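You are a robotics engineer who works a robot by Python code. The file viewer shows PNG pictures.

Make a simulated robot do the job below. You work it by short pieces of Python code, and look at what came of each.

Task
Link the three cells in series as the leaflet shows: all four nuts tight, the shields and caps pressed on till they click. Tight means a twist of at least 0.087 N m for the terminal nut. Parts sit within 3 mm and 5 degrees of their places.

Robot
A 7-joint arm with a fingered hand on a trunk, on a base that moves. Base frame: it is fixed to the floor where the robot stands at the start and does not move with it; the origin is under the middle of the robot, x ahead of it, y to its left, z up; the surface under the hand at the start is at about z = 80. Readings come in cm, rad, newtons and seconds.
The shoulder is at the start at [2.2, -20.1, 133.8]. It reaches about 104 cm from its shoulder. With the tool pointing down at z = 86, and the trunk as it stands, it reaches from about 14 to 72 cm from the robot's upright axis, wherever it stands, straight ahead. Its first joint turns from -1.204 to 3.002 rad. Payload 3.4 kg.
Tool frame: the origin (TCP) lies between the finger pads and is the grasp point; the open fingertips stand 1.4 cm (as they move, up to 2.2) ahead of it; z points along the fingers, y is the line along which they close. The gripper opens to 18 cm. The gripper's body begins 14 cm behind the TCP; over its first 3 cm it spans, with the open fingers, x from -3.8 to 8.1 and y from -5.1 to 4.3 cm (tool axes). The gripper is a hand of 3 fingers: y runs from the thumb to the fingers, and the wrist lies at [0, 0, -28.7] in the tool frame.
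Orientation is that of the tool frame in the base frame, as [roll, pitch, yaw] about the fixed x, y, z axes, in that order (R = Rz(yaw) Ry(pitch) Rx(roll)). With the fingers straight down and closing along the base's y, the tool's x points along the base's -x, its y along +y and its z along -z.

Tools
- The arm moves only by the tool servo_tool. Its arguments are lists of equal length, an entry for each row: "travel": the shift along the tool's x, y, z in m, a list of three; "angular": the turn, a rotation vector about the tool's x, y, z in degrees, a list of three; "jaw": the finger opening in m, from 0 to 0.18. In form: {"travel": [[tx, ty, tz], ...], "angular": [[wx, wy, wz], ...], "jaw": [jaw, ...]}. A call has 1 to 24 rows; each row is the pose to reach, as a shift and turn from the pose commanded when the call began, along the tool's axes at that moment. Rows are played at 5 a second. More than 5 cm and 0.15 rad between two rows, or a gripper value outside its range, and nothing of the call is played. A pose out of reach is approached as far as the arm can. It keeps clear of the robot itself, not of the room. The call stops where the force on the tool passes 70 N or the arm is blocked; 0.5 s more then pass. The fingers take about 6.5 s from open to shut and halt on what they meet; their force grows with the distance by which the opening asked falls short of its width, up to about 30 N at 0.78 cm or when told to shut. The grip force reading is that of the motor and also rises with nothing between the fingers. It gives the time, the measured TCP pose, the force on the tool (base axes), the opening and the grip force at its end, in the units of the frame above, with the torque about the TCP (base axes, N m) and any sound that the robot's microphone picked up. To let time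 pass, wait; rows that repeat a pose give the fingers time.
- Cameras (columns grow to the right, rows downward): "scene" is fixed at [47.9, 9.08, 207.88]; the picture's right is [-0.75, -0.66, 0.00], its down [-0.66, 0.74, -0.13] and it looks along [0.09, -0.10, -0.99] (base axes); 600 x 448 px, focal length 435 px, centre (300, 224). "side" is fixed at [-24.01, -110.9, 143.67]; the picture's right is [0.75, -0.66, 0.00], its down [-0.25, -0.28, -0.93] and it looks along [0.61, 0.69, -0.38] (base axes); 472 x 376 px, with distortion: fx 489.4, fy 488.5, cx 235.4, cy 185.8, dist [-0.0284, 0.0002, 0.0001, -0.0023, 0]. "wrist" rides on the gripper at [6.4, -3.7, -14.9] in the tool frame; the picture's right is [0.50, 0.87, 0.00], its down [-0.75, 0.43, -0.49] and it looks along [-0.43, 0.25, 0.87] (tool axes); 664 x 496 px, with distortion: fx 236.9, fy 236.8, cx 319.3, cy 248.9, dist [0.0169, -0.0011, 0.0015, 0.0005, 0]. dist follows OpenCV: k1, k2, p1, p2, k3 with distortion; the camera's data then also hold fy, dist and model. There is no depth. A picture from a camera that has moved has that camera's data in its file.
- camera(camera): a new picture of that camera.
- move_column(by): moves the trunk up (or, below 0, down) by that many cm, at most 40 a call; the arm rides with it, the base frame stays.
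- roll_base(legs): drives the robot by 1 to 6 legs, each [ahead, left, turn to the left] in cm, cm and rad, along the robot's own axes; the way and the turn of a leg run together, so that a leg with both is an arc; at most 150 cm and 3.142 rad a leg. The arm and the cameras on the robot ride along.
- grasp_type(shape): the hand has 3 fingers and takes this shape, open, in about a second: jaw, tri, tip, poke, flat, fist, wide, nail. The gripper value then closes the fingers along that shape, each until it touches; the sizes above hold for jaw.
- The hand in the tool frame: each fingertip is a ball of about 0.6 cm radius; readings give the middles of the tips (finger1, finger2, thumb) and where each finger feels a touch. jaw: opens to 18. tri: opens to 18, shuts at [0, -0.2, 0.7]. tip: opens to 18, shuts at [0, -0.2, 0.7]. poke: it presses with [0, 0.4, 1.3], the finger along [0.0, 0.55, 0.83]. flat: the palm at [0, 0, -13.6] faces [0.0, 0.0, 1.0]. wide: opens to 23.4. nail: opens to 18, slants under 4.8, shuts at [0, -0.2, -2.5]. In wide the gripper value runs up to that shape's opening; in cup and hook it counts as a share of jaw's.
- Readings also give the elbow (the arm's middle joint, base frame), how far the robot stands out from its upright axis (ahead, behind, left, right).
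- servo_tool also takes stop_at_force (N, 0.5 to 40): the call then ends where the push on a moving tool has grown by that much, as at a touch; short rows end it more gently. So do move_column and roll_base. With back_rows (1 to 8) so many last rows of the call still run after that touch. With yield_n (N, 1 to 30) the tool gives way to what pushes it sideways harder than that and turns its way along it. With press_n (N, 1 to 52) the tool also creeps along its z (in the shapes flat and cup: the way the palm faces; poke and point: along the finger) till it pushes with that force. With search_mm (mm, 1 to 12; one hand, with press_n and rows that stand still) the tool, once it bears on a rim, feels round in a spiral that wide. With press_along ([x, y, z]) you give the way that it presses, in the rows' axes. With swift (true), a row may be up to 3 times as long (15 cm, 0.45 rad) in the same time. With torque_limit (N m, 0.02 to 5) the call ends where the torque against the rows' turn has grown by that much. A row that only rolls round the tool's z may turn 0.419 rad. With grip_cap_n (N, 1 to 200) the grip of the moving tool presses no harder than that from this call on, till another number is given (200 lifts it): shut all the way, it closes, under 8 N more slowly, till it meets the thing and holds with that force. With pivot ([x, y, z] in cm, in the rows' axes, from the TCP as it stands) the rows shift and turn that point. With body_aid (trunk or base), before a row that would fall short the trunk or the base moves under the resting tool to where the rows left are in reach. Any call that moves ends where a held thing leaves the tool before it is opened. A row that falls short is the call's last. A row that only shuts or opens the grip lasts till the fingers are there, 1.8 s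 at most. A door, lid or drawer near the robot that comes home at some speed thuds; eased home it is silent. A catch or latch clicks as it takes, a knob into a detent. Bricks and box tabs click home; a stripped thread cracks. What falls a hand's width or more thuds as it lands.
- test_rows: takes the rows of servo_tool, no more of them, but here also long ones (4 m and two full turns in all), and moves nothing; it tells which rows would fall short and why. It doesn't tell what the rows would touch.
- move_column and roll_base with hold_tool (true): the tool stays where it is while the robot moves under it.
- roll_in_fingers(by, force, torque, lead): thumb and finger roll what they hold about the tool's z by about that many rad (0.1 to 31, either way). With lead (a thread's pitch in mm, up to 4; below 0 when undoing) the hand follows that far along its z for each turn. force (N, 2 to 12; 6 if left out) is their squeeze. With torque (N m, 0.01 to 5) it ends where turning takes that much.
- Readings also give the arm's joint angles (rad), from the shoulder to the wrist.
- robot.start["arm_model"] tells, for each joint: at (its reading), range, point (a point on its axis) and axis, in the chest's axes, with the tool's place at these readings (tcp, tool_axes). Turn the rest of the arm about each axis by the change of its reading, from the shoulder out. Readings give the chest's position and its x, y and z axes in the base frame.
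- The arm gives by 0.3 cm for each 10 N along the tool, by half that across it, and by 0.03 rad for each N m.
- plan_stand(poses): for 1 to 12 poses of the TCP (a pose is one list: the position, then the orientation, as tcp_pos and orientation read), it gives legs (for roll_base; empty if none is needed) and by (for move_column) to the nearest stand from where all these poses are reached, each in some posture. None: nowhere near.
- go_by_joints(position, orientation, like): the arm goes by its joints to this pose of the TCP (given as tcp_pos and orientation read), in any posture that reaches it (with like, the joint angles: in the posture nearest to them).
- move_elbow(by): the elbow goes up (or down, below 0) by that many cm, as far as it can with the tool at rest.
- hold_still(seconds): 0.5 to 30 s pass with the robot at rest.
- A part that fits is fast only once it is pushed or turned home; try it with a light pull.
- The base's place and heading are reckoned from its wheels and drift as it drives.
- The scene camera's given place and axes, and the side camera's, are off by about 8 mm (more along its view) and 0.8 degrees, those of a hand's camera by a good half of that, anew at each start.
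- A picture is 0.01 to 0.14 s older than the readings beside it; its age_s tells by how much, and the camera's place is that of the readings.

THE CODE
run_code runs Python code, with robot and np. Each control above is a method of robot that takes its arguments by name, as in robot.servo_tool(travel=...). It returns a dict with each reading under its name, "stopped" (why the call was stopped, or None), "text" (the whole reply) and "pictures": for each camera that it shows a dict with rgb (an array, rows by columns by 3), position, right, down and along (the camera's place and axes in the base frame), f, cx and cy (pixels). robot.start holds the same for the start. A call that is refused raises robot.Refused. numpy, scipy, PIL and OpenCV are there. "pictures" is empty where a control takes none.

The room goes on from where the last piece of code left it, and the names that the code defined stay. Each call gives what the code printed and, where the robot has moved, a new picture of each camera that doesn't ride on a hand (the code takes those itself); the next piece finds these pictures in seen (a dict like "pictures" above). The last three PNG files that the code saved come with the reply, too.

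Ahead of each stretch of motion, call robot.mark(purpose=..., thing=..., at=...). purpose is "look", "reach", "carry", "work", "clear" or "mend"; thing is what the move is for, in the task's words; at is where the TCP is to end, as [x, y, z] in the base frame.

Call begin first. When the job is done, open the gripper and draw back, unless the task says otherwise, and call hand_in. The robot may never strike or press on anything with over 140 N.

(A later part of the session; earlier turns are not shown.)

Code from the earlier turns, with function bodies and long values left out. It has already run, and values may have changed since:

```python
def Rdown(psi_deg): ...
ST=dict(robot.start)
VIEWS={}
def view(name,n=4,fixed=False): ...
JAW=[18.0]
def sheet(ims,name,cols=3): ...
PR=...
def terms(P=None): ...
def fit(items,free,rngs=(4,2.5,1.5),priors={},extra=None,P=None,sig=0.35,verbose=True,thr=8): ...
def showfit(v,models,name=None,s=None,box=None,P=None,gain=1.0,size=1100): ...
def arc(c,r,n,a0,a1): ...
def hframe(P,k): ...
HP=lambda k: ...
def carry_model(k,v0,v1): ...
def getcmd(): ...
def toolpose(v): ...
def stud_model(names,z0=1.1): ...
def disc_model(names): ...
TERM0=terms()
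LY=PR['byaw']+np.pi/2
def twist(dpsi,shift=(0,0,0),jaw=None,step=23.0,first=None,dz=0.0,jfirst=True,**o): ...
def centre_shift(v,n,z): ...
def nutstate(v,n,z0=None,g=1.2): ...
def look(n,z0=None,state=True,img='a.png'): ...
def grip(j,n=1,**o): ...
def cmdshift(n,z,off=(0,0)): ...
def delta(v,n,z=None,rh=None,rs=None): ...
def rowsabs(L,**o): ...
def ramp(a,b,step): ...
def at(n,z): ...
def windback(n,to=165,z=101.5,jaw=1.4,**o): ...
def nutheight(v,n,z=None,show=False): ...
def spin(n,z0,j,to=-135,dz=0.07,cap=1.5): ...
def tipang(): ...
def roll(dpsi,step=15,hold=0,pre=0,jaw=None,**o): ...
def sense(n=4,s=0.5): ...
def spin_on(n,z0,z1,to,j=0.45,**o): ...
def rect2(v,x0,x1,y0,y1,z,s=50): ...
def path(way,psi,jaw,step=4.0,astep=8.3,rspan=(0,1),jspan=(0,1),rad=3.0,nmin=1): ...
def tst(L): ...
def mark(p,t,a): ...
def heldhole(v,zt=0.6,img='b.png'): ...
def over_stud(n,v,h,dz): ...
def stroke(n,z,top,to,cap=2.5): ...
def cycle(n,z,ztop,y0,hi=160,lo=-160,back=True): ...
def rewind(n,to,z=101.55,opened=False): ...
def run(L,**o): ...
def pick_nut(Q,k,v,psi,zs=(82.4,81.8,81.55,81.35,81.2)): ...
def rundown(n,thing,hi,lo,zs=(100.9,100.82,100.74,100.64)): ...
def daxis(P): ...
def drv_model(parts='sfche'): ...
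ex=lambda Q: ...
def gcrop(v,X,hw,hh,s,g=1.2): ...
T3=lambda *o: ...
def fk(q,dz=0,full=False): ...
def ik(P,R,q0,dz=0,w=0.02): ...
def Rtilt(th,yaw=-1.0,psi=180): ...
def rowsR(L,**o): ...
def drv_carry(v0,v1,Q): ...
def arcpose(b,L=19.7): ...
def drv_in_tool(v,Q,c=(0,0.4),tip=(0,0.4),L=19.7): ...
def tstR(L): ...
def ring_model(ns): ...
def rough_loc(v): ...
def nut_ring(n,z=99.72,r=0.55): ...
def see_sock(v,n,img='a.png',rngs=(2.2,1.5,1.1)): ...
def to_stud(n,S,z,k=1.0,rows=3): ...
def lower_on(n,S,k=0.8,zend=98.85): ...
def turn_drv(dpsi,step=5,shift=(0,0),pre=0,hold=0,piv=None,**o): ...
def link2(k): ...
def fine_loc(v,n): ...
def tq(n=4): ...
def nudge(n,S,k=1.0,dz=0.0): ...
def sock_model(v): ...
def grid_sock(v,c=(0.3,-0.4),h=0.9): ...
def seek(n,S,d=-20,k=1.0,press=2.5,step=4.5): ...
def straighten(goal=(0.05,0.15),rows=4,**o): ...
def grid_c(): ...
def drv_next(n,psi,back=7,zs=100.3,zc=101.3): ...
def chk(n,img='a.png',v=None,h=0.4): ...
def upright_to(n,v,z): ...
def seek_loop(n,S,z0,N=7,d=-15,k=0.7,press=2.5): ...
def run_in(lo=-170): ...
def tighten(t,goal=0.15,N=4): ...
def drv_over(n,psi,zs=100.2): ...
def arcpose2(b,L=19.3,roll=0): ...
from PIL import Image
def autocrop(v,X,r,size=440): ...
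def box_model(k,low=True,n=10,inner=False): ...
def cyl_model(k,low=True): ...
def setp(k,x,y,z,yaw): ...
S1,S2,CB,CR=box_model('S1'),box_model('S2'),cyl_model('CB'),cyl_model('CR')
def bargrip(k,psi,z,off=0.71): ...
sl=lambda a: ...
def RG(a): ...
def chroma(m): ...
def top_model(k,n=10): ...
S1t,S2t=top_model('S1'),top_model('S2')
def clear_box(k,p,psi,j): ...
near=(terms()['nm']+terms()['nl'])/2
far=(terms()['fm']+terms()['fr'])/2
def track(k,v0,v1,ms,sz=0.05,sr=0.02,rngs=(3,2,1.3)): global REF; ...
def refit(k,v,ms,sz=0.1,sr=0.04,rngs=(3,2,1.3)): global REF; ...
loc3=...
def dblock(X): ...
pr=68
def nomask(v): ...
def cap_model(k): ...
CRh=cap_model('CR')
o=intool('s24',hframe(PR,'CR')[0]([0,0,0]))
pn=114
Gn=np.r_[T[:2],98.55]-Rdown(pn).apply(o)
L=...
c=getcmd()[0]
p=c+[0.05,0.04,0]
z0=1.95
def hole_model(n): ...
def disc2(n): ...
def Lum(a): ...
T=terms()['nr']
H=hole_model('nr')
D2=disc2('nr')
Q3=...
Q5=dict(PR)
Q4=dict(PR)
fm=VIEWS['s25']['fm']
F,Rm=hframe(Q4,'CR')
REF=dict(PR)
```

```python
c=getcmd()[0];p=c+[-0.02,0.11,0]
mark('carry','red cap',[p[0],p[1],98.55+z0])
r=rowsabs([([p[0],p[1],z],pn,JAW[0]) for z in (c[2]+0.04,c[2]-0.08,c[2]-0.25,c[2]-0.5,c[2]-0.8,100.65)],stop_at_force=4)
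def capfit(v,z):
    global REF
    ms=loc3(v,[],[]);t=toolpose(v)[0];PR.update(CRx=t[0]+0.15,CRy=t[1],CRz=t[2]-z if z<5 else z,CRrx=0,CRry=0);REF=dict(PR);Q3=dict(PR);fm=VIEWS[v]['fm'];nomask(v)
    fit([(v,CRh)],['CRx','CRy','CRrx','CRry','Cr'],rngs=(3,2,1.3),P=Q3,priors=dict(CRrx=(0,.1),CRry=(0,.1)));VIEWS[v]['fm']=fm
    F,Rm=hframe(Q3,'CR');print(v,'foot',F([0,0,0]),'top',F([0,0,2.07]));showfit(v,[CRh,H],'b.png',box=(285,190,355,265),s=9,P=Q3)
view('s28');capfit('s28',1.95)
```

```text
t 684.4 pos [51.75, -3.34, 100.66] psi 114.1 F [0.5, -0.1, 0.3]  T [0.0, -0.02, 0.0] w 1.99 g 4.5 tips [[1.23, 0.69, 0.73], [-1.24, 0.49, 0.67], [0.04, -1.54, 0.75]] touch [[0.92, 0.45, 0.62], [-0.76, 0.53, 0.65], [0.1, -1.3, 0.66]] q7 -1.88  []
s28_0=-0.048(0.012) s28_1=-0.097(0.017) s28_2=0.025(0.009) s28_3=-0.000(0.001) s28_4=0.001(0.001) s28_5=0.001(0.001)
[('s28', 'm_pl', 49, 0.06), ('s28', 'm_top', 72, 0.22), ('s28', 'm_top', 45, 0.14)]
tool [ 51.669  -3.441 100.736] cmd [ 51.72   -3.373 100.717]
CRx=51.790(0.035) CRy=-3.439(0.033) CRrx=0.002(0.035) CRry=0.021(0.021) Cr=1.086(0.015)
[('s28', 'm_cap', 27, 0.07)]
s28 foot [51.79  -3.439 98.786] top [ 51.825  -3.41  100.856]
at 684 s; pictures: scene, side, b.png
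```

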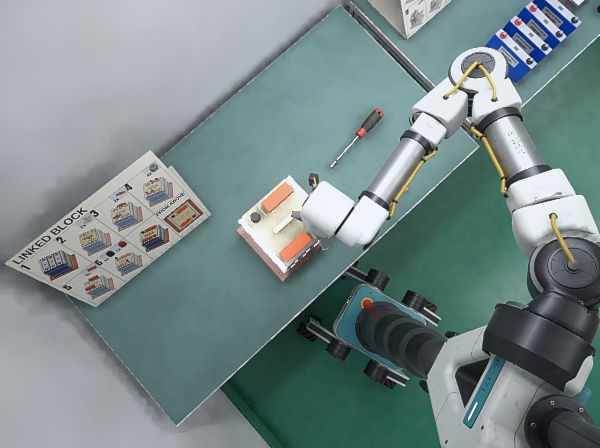

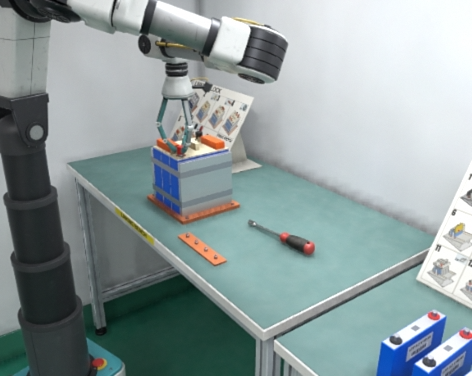

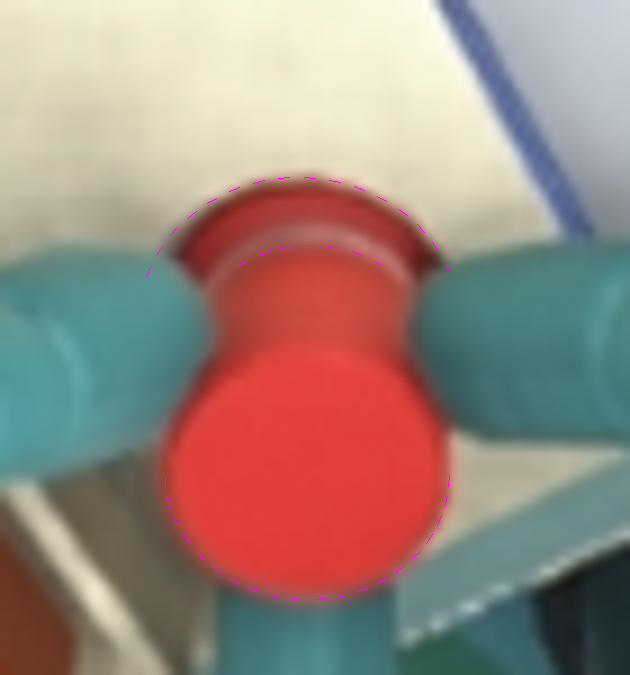

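```python
c=getcmd()[0];mark('work','red cap',[c[0],c[1],100.45])
r=rowsabs([([c[0]+0.03,c[1],c[2]-z],pn,JAW[0]) for z in (0.17,0.34,0.5,0.64,0.75,0.84)],stop_at_force=12)
view('s29');capfit('s29',98.56)
```

```text
t 685.9 pos [51.65, -3.34, 100.26] psi 114.1 F [-1.4, -1.2, 11.6]  T [-0.03, 0.02, -0.01] w 2.08 g 7.3 tips [[1.23, 0.69, 0.73], [-1.18, 0.72, 0.61], [-0.02, -1.54, 0.66]] touch [[0.98, 0.49, 0.74], [-0.8, 0.5, 0.59], [0.08, -1.2, 0.58]] q7 -1.883  ['heard: snap']
s29_0=-0.022(0.011) s29_1=0.049(0.017) s29_2=-0.022(0.008) s29_3=-0.002(0.001) s29_4=0.002(0.001) s29_5=0.001(0.001)
[('s29', 'm_pl', 48, 0.15), ('s29', 'm_top', 70, 0.17), ('s29', 'm_top', 45, 0.15)]
tool [ 51.697  -3.397 100.329] cmd [51.723 -3.342 99.833]
CRx=51.777(0.033) CRy=-3.396(0.035) CRrx=0.017(0.032) CRry=-0.002(0.021) Cr=1.089(0.014)
[('s29', 'm_cap', 27, 0.06)]
s29 foot [51.777 -3.396 98.56 ] top [ 51.801  -3.423 100.63 ]
at 686 s; pictures: scene, side, b.png
```

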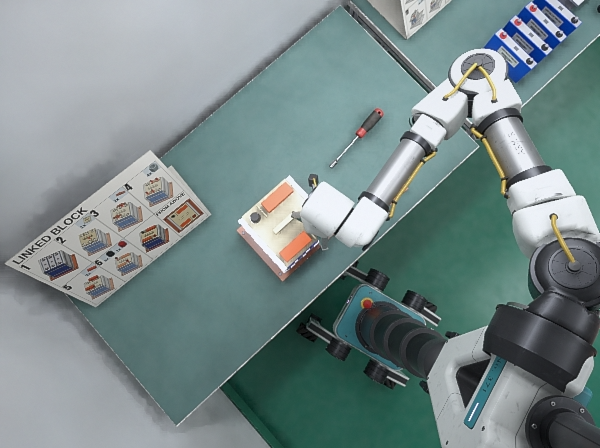

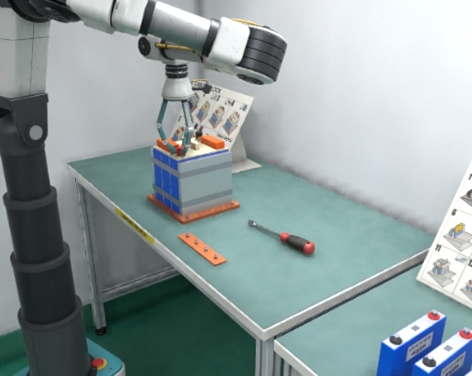

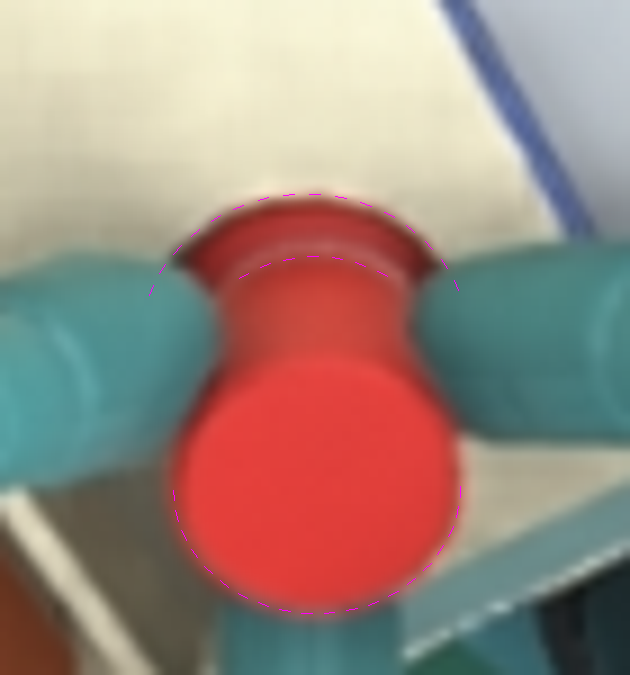

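```python
c=getcmd()[0];mark('work','red cap',c+[0,0,0.76])
r=rowsabs([(c+[0,0,z],pn,JAW[0]) for z in (0.38,0.64,0.76)],stop_at_force=15)
view('s30');capfit('s30',98.56)
```

```text
t 686.8 pos [51.63, -3.35, 100.56] psi 114.1 F [-0.5, 0.4, -3.2]  T [0.0, -0.02, 0.02] w 1.97 g 6.8 tips [[1.23, 0.69, 0.73], [-1.17, 0.71, 0.69], [0.03, -1.48, 0.75]] touch [[1.05, 0.52, 0.55], [-0.81, 0.48, 0.6], [0.14, -1.06, 0.57]] q7 -1.881  []
s30_0=0.007(0.012) s30_1=0.106(0.018) s30_2=-0.040(0.009) s30_3=-0.001(0.001) s30_4=0.002(0.001) s30_5=0.002(0.001)
[('s30', 'm_pl', 47, 0.21), ('s30', 'm_top', 71, 0.1), ('s30', 'm_top', 45, 0.09)]
tool [ 51.677  -3.44  100.494] cmd [ 51.763  -3.284 100.623]
CRx=51.944(0.039) CRy=-3.506(0.039) CRrx=-0.088(0.045) CRry=-0.025(0.023) Cr=1.100(0.015)
[('s30', 'm_cap', 27, 0.13)]
s30 foot [51.944 -3.506 98.56 ] top [ 51.778  -3.417 100.621]
at 687 s; pictures: scene, side, b.png
```

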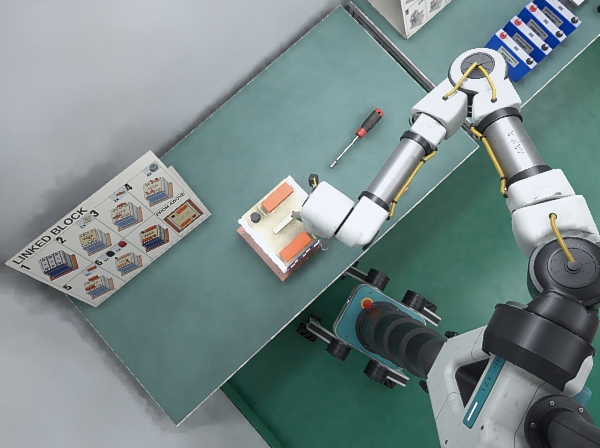

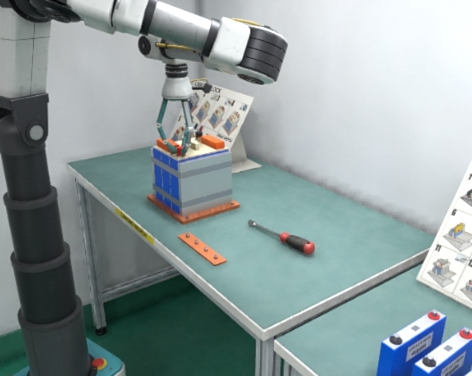

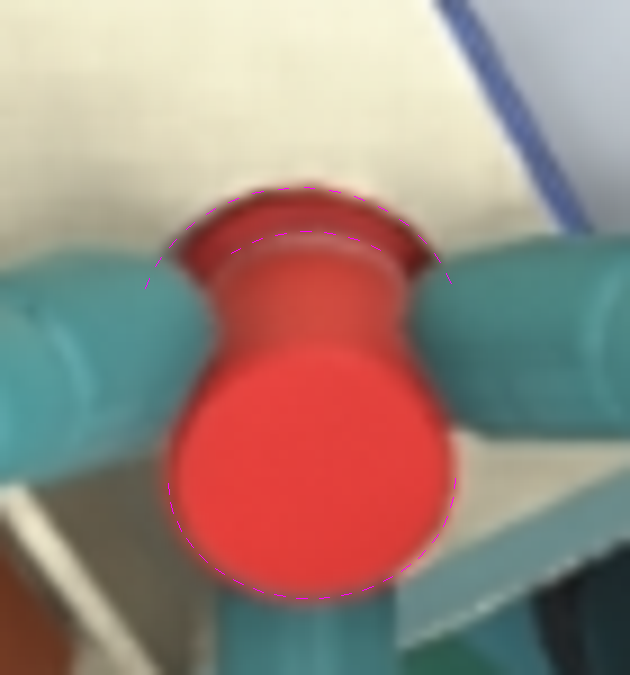

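```python
c=getcmd()[0];E=[63,-19,112];mark('clear','red cap',E)
r=rowsabs([(c+[0.06,-0.04,-0.08],pn,3.1)]*2)
L=path([c+[0,0,4.2],E],pn,8.0,step=3.5,jspan=(0.15,0.8),rad=2.5)
if not r['stopped'] and not any(ST.get('touch') or []) and tst(L):
    run(L);v=view('s31',fixed=True);ms=loc3('s31',[],[])
    PR.update(CRx=51.84,CRy=-3.46,CRz=98.56,CRrx=0,CRry=0);REF=dict(PR)
    sheet([gcrop('s31',[58.4,0.9,99],110,110,3,1.0),showfit('s31',ms+[CR,CB],size=660)],'a.png',2)
    Image.fromarray(v['side']['rgb'].astype(np.uint8)).crop((135,115,255,230)).resize((1080,1035),Image.BICUBIC).save('b.png')
    a=robot.start['pictures']['scene']['rgb'];sheet([Image.fromarray(np.array(a).astype(np.uint8)),Image.fromarray(v['scene']['rgb'].astype(np.uint8)),Image.fromarray(np.array(robot.start['pictures']['side']['rgb']).astype(np.uint8)),Image.fromarray(v['side']['rgb'].astype(np.uint8))],'c.png',2)
```

```text
t 687.8 pos [51.88, -3.4, 100.51] psi 114.0 F [-0.2, -0.1, -0.5]  T [-0.04, 0.0, 0.01] w 2.86 g 0.1 tips [[1.73, 0.89, 0.71], [-1.6, 0.91, 0.67], [-0.02, -2.05, 0.71]] touch None q7 -1.885  []
8 every row is in reach
fingertips at the last pose, as now bent (base frame): [[63.0, -21.0, 111.3], [61.6, -17.9, 111.3], [64.9, -18.2, 111.3]]
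t 690.4 pos [63.1, -18.91, 112.15] psi 114.1 F [-0.1, 0.1, -0.2]  T [0.0, -0.01, 0.01] w 7.94 g 0.1 tips [[3.93, 2.3, 0.72], [-3.99, 2.35, 0.71], [-0.04, -4.61, 0.72]] touch None q7 -2.375  []
s31_0=-0.046(0.035) s31_1=0.088(0.037) s31_2=0.003(0.040) s31_3=-0.002(0.001) s31_4=0.004(0.001) s31_5=0.001(0.001)
[('s31', 'm_pl', 37, 0.18), ('s31', 'm_top', 80, 0.14), ('s31', 'm_top', 80, 0.14)]
tool [ 63.051 -18.906 111.999] cmd [ 63.059 -19.025 112.017]
at 690 s; pictures: scene, side, a.png, b.png, c.png
```

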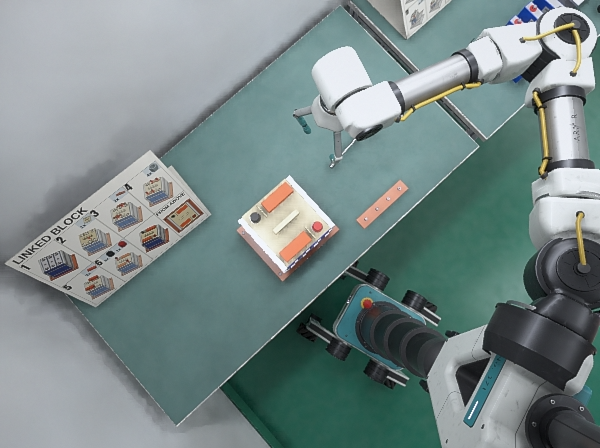

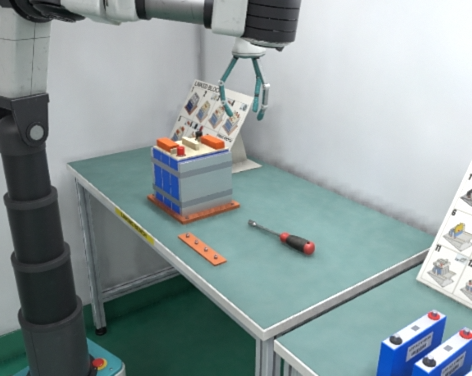

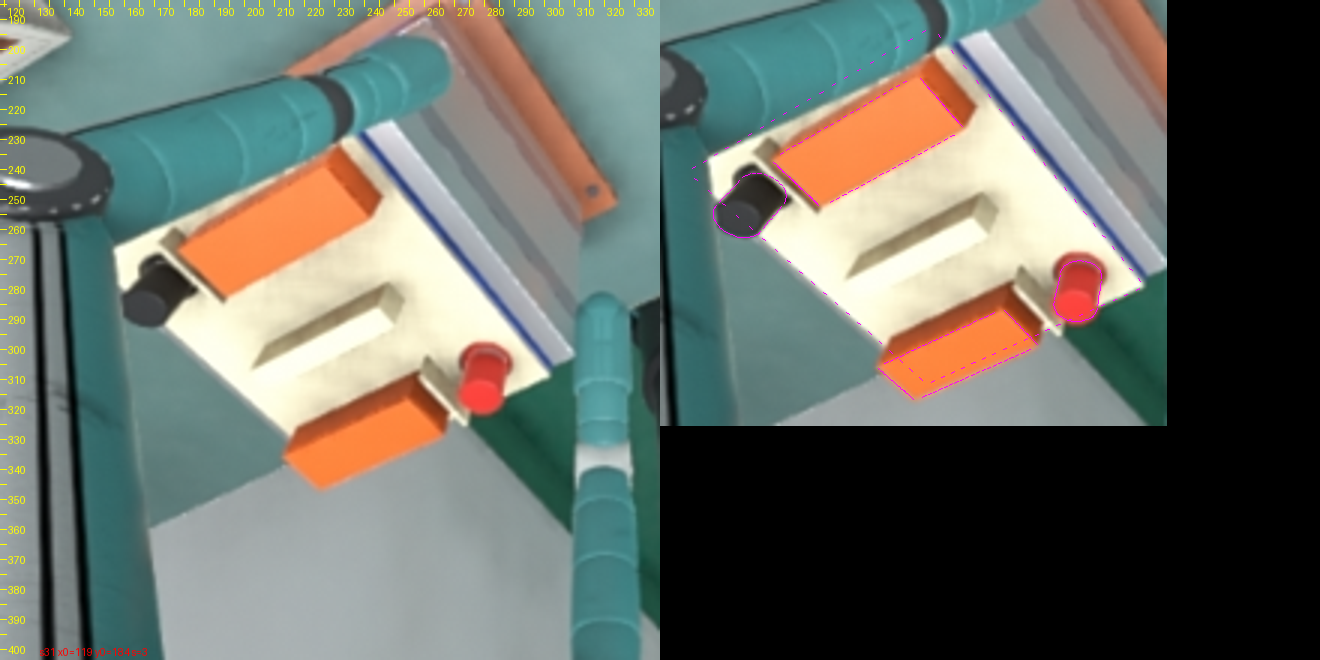

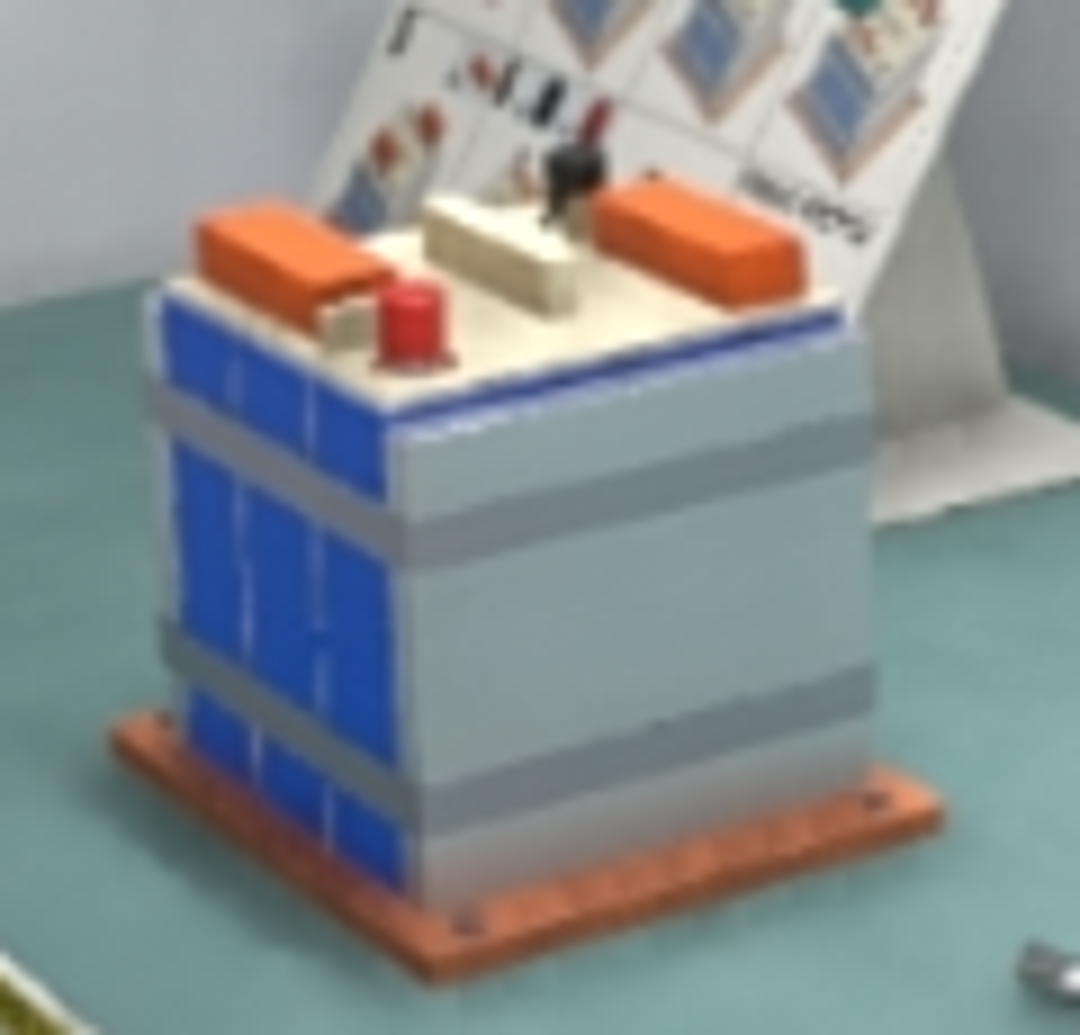

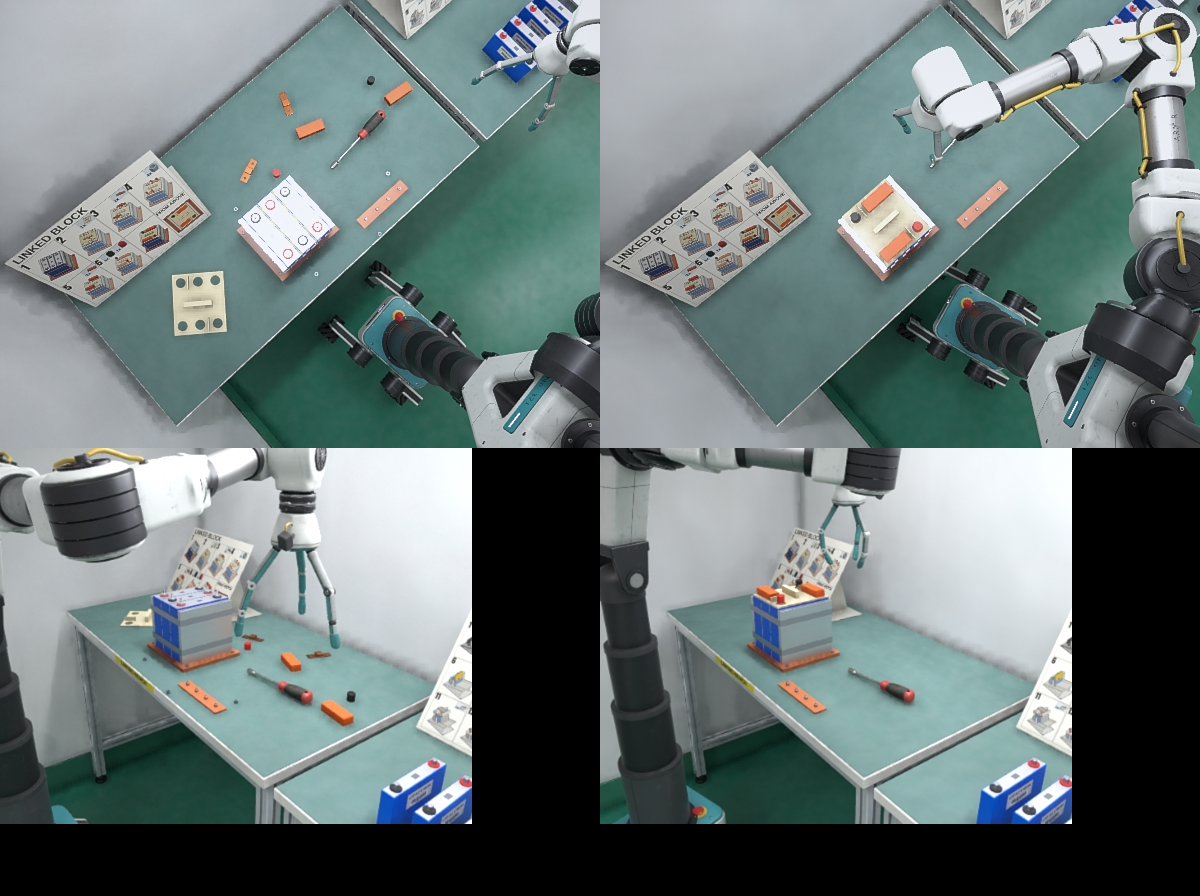

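```python
Q6=dict(PR);Tm=terms()
fit([('s31',CB),('s25',CB),('s30',CB)],['CBx','CBy','CBz','CBrx','CBry'],rngs=(2,1.3),P=Q6,priors=dict(CBrx=(0,.1),CBry=(0,.1)));print('black stud',Tm['fl'])
fit([('s31',CR)],['CRx','CRy','CRrx','CRry'],rngs=(1.6,1.2),P=Q6,priors=dict(CRrx=(0,.1),CRry=(0,.1)));print('red stud',Tm['nr'])
fit([(v,S1t) for v in('s31','s30','s22')],HP('S1'),rngs=(2,1.3),P=Q6);print('far',far,LY)
fit([(v,S2t) for v in('s31','s30','s22')],HP('S2'),rngs=(2,1.3),P=Q6);print('near',near,LY)
```

```text
CBx=64.994(0.011) CBy=5.228(0.018) CBz=98.645(0.017) CBrx=0.014(0.006) CBry=-0.007(0.016)
[('s31', 'm_cyl', 34, 0.23), ('s25', 'm_cyl', 42, 0.18), ('s30', 'm_cyl', 42, 0.2)]
black stud [64.984  5.247 97.836]
CRx=51.711(0.053) CRy=-3.334(0.051) CRrx=0.016(0.062) CRry=0.003(0.023)
[('s31', 'm_cyl', 42, 0.2)]
red stud [51.829 -3.454 97.836]
S1x=64.235(0.007) S1y=-2.218(0.003) S1z=98.285(0.004) S1rx=-0.001(0.004) S1ry=-0.001(0.002) S1yaw=1.465(0.001)
[('s31', 'm_top', 80, 0.13), ('s30', 'm_top', 71, 0.1), ('s22', 'm_top', 80, 0.19)]
far [64.216 -2.215 97.836] 1.4682219367575593
S2x=52.609(0.011) S2y=4.009(0.008) S2z=98.297(0.011) S2rx=0.004(0.003) S2ry=-0.003(0.002) S2yaw=1.458(0.002)
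[('s31', 'm_top', 80, 0.14), ('s30', 'm_top', 44, 0.09), ('s22', 'm_top', 76, 0.17)]
near [52.598  4.008 97.836] 1.4682219367575593
at 690 s; pictures: none, as the robot has not moved
```

Request:
hand_in()

```text
Handed in.
```

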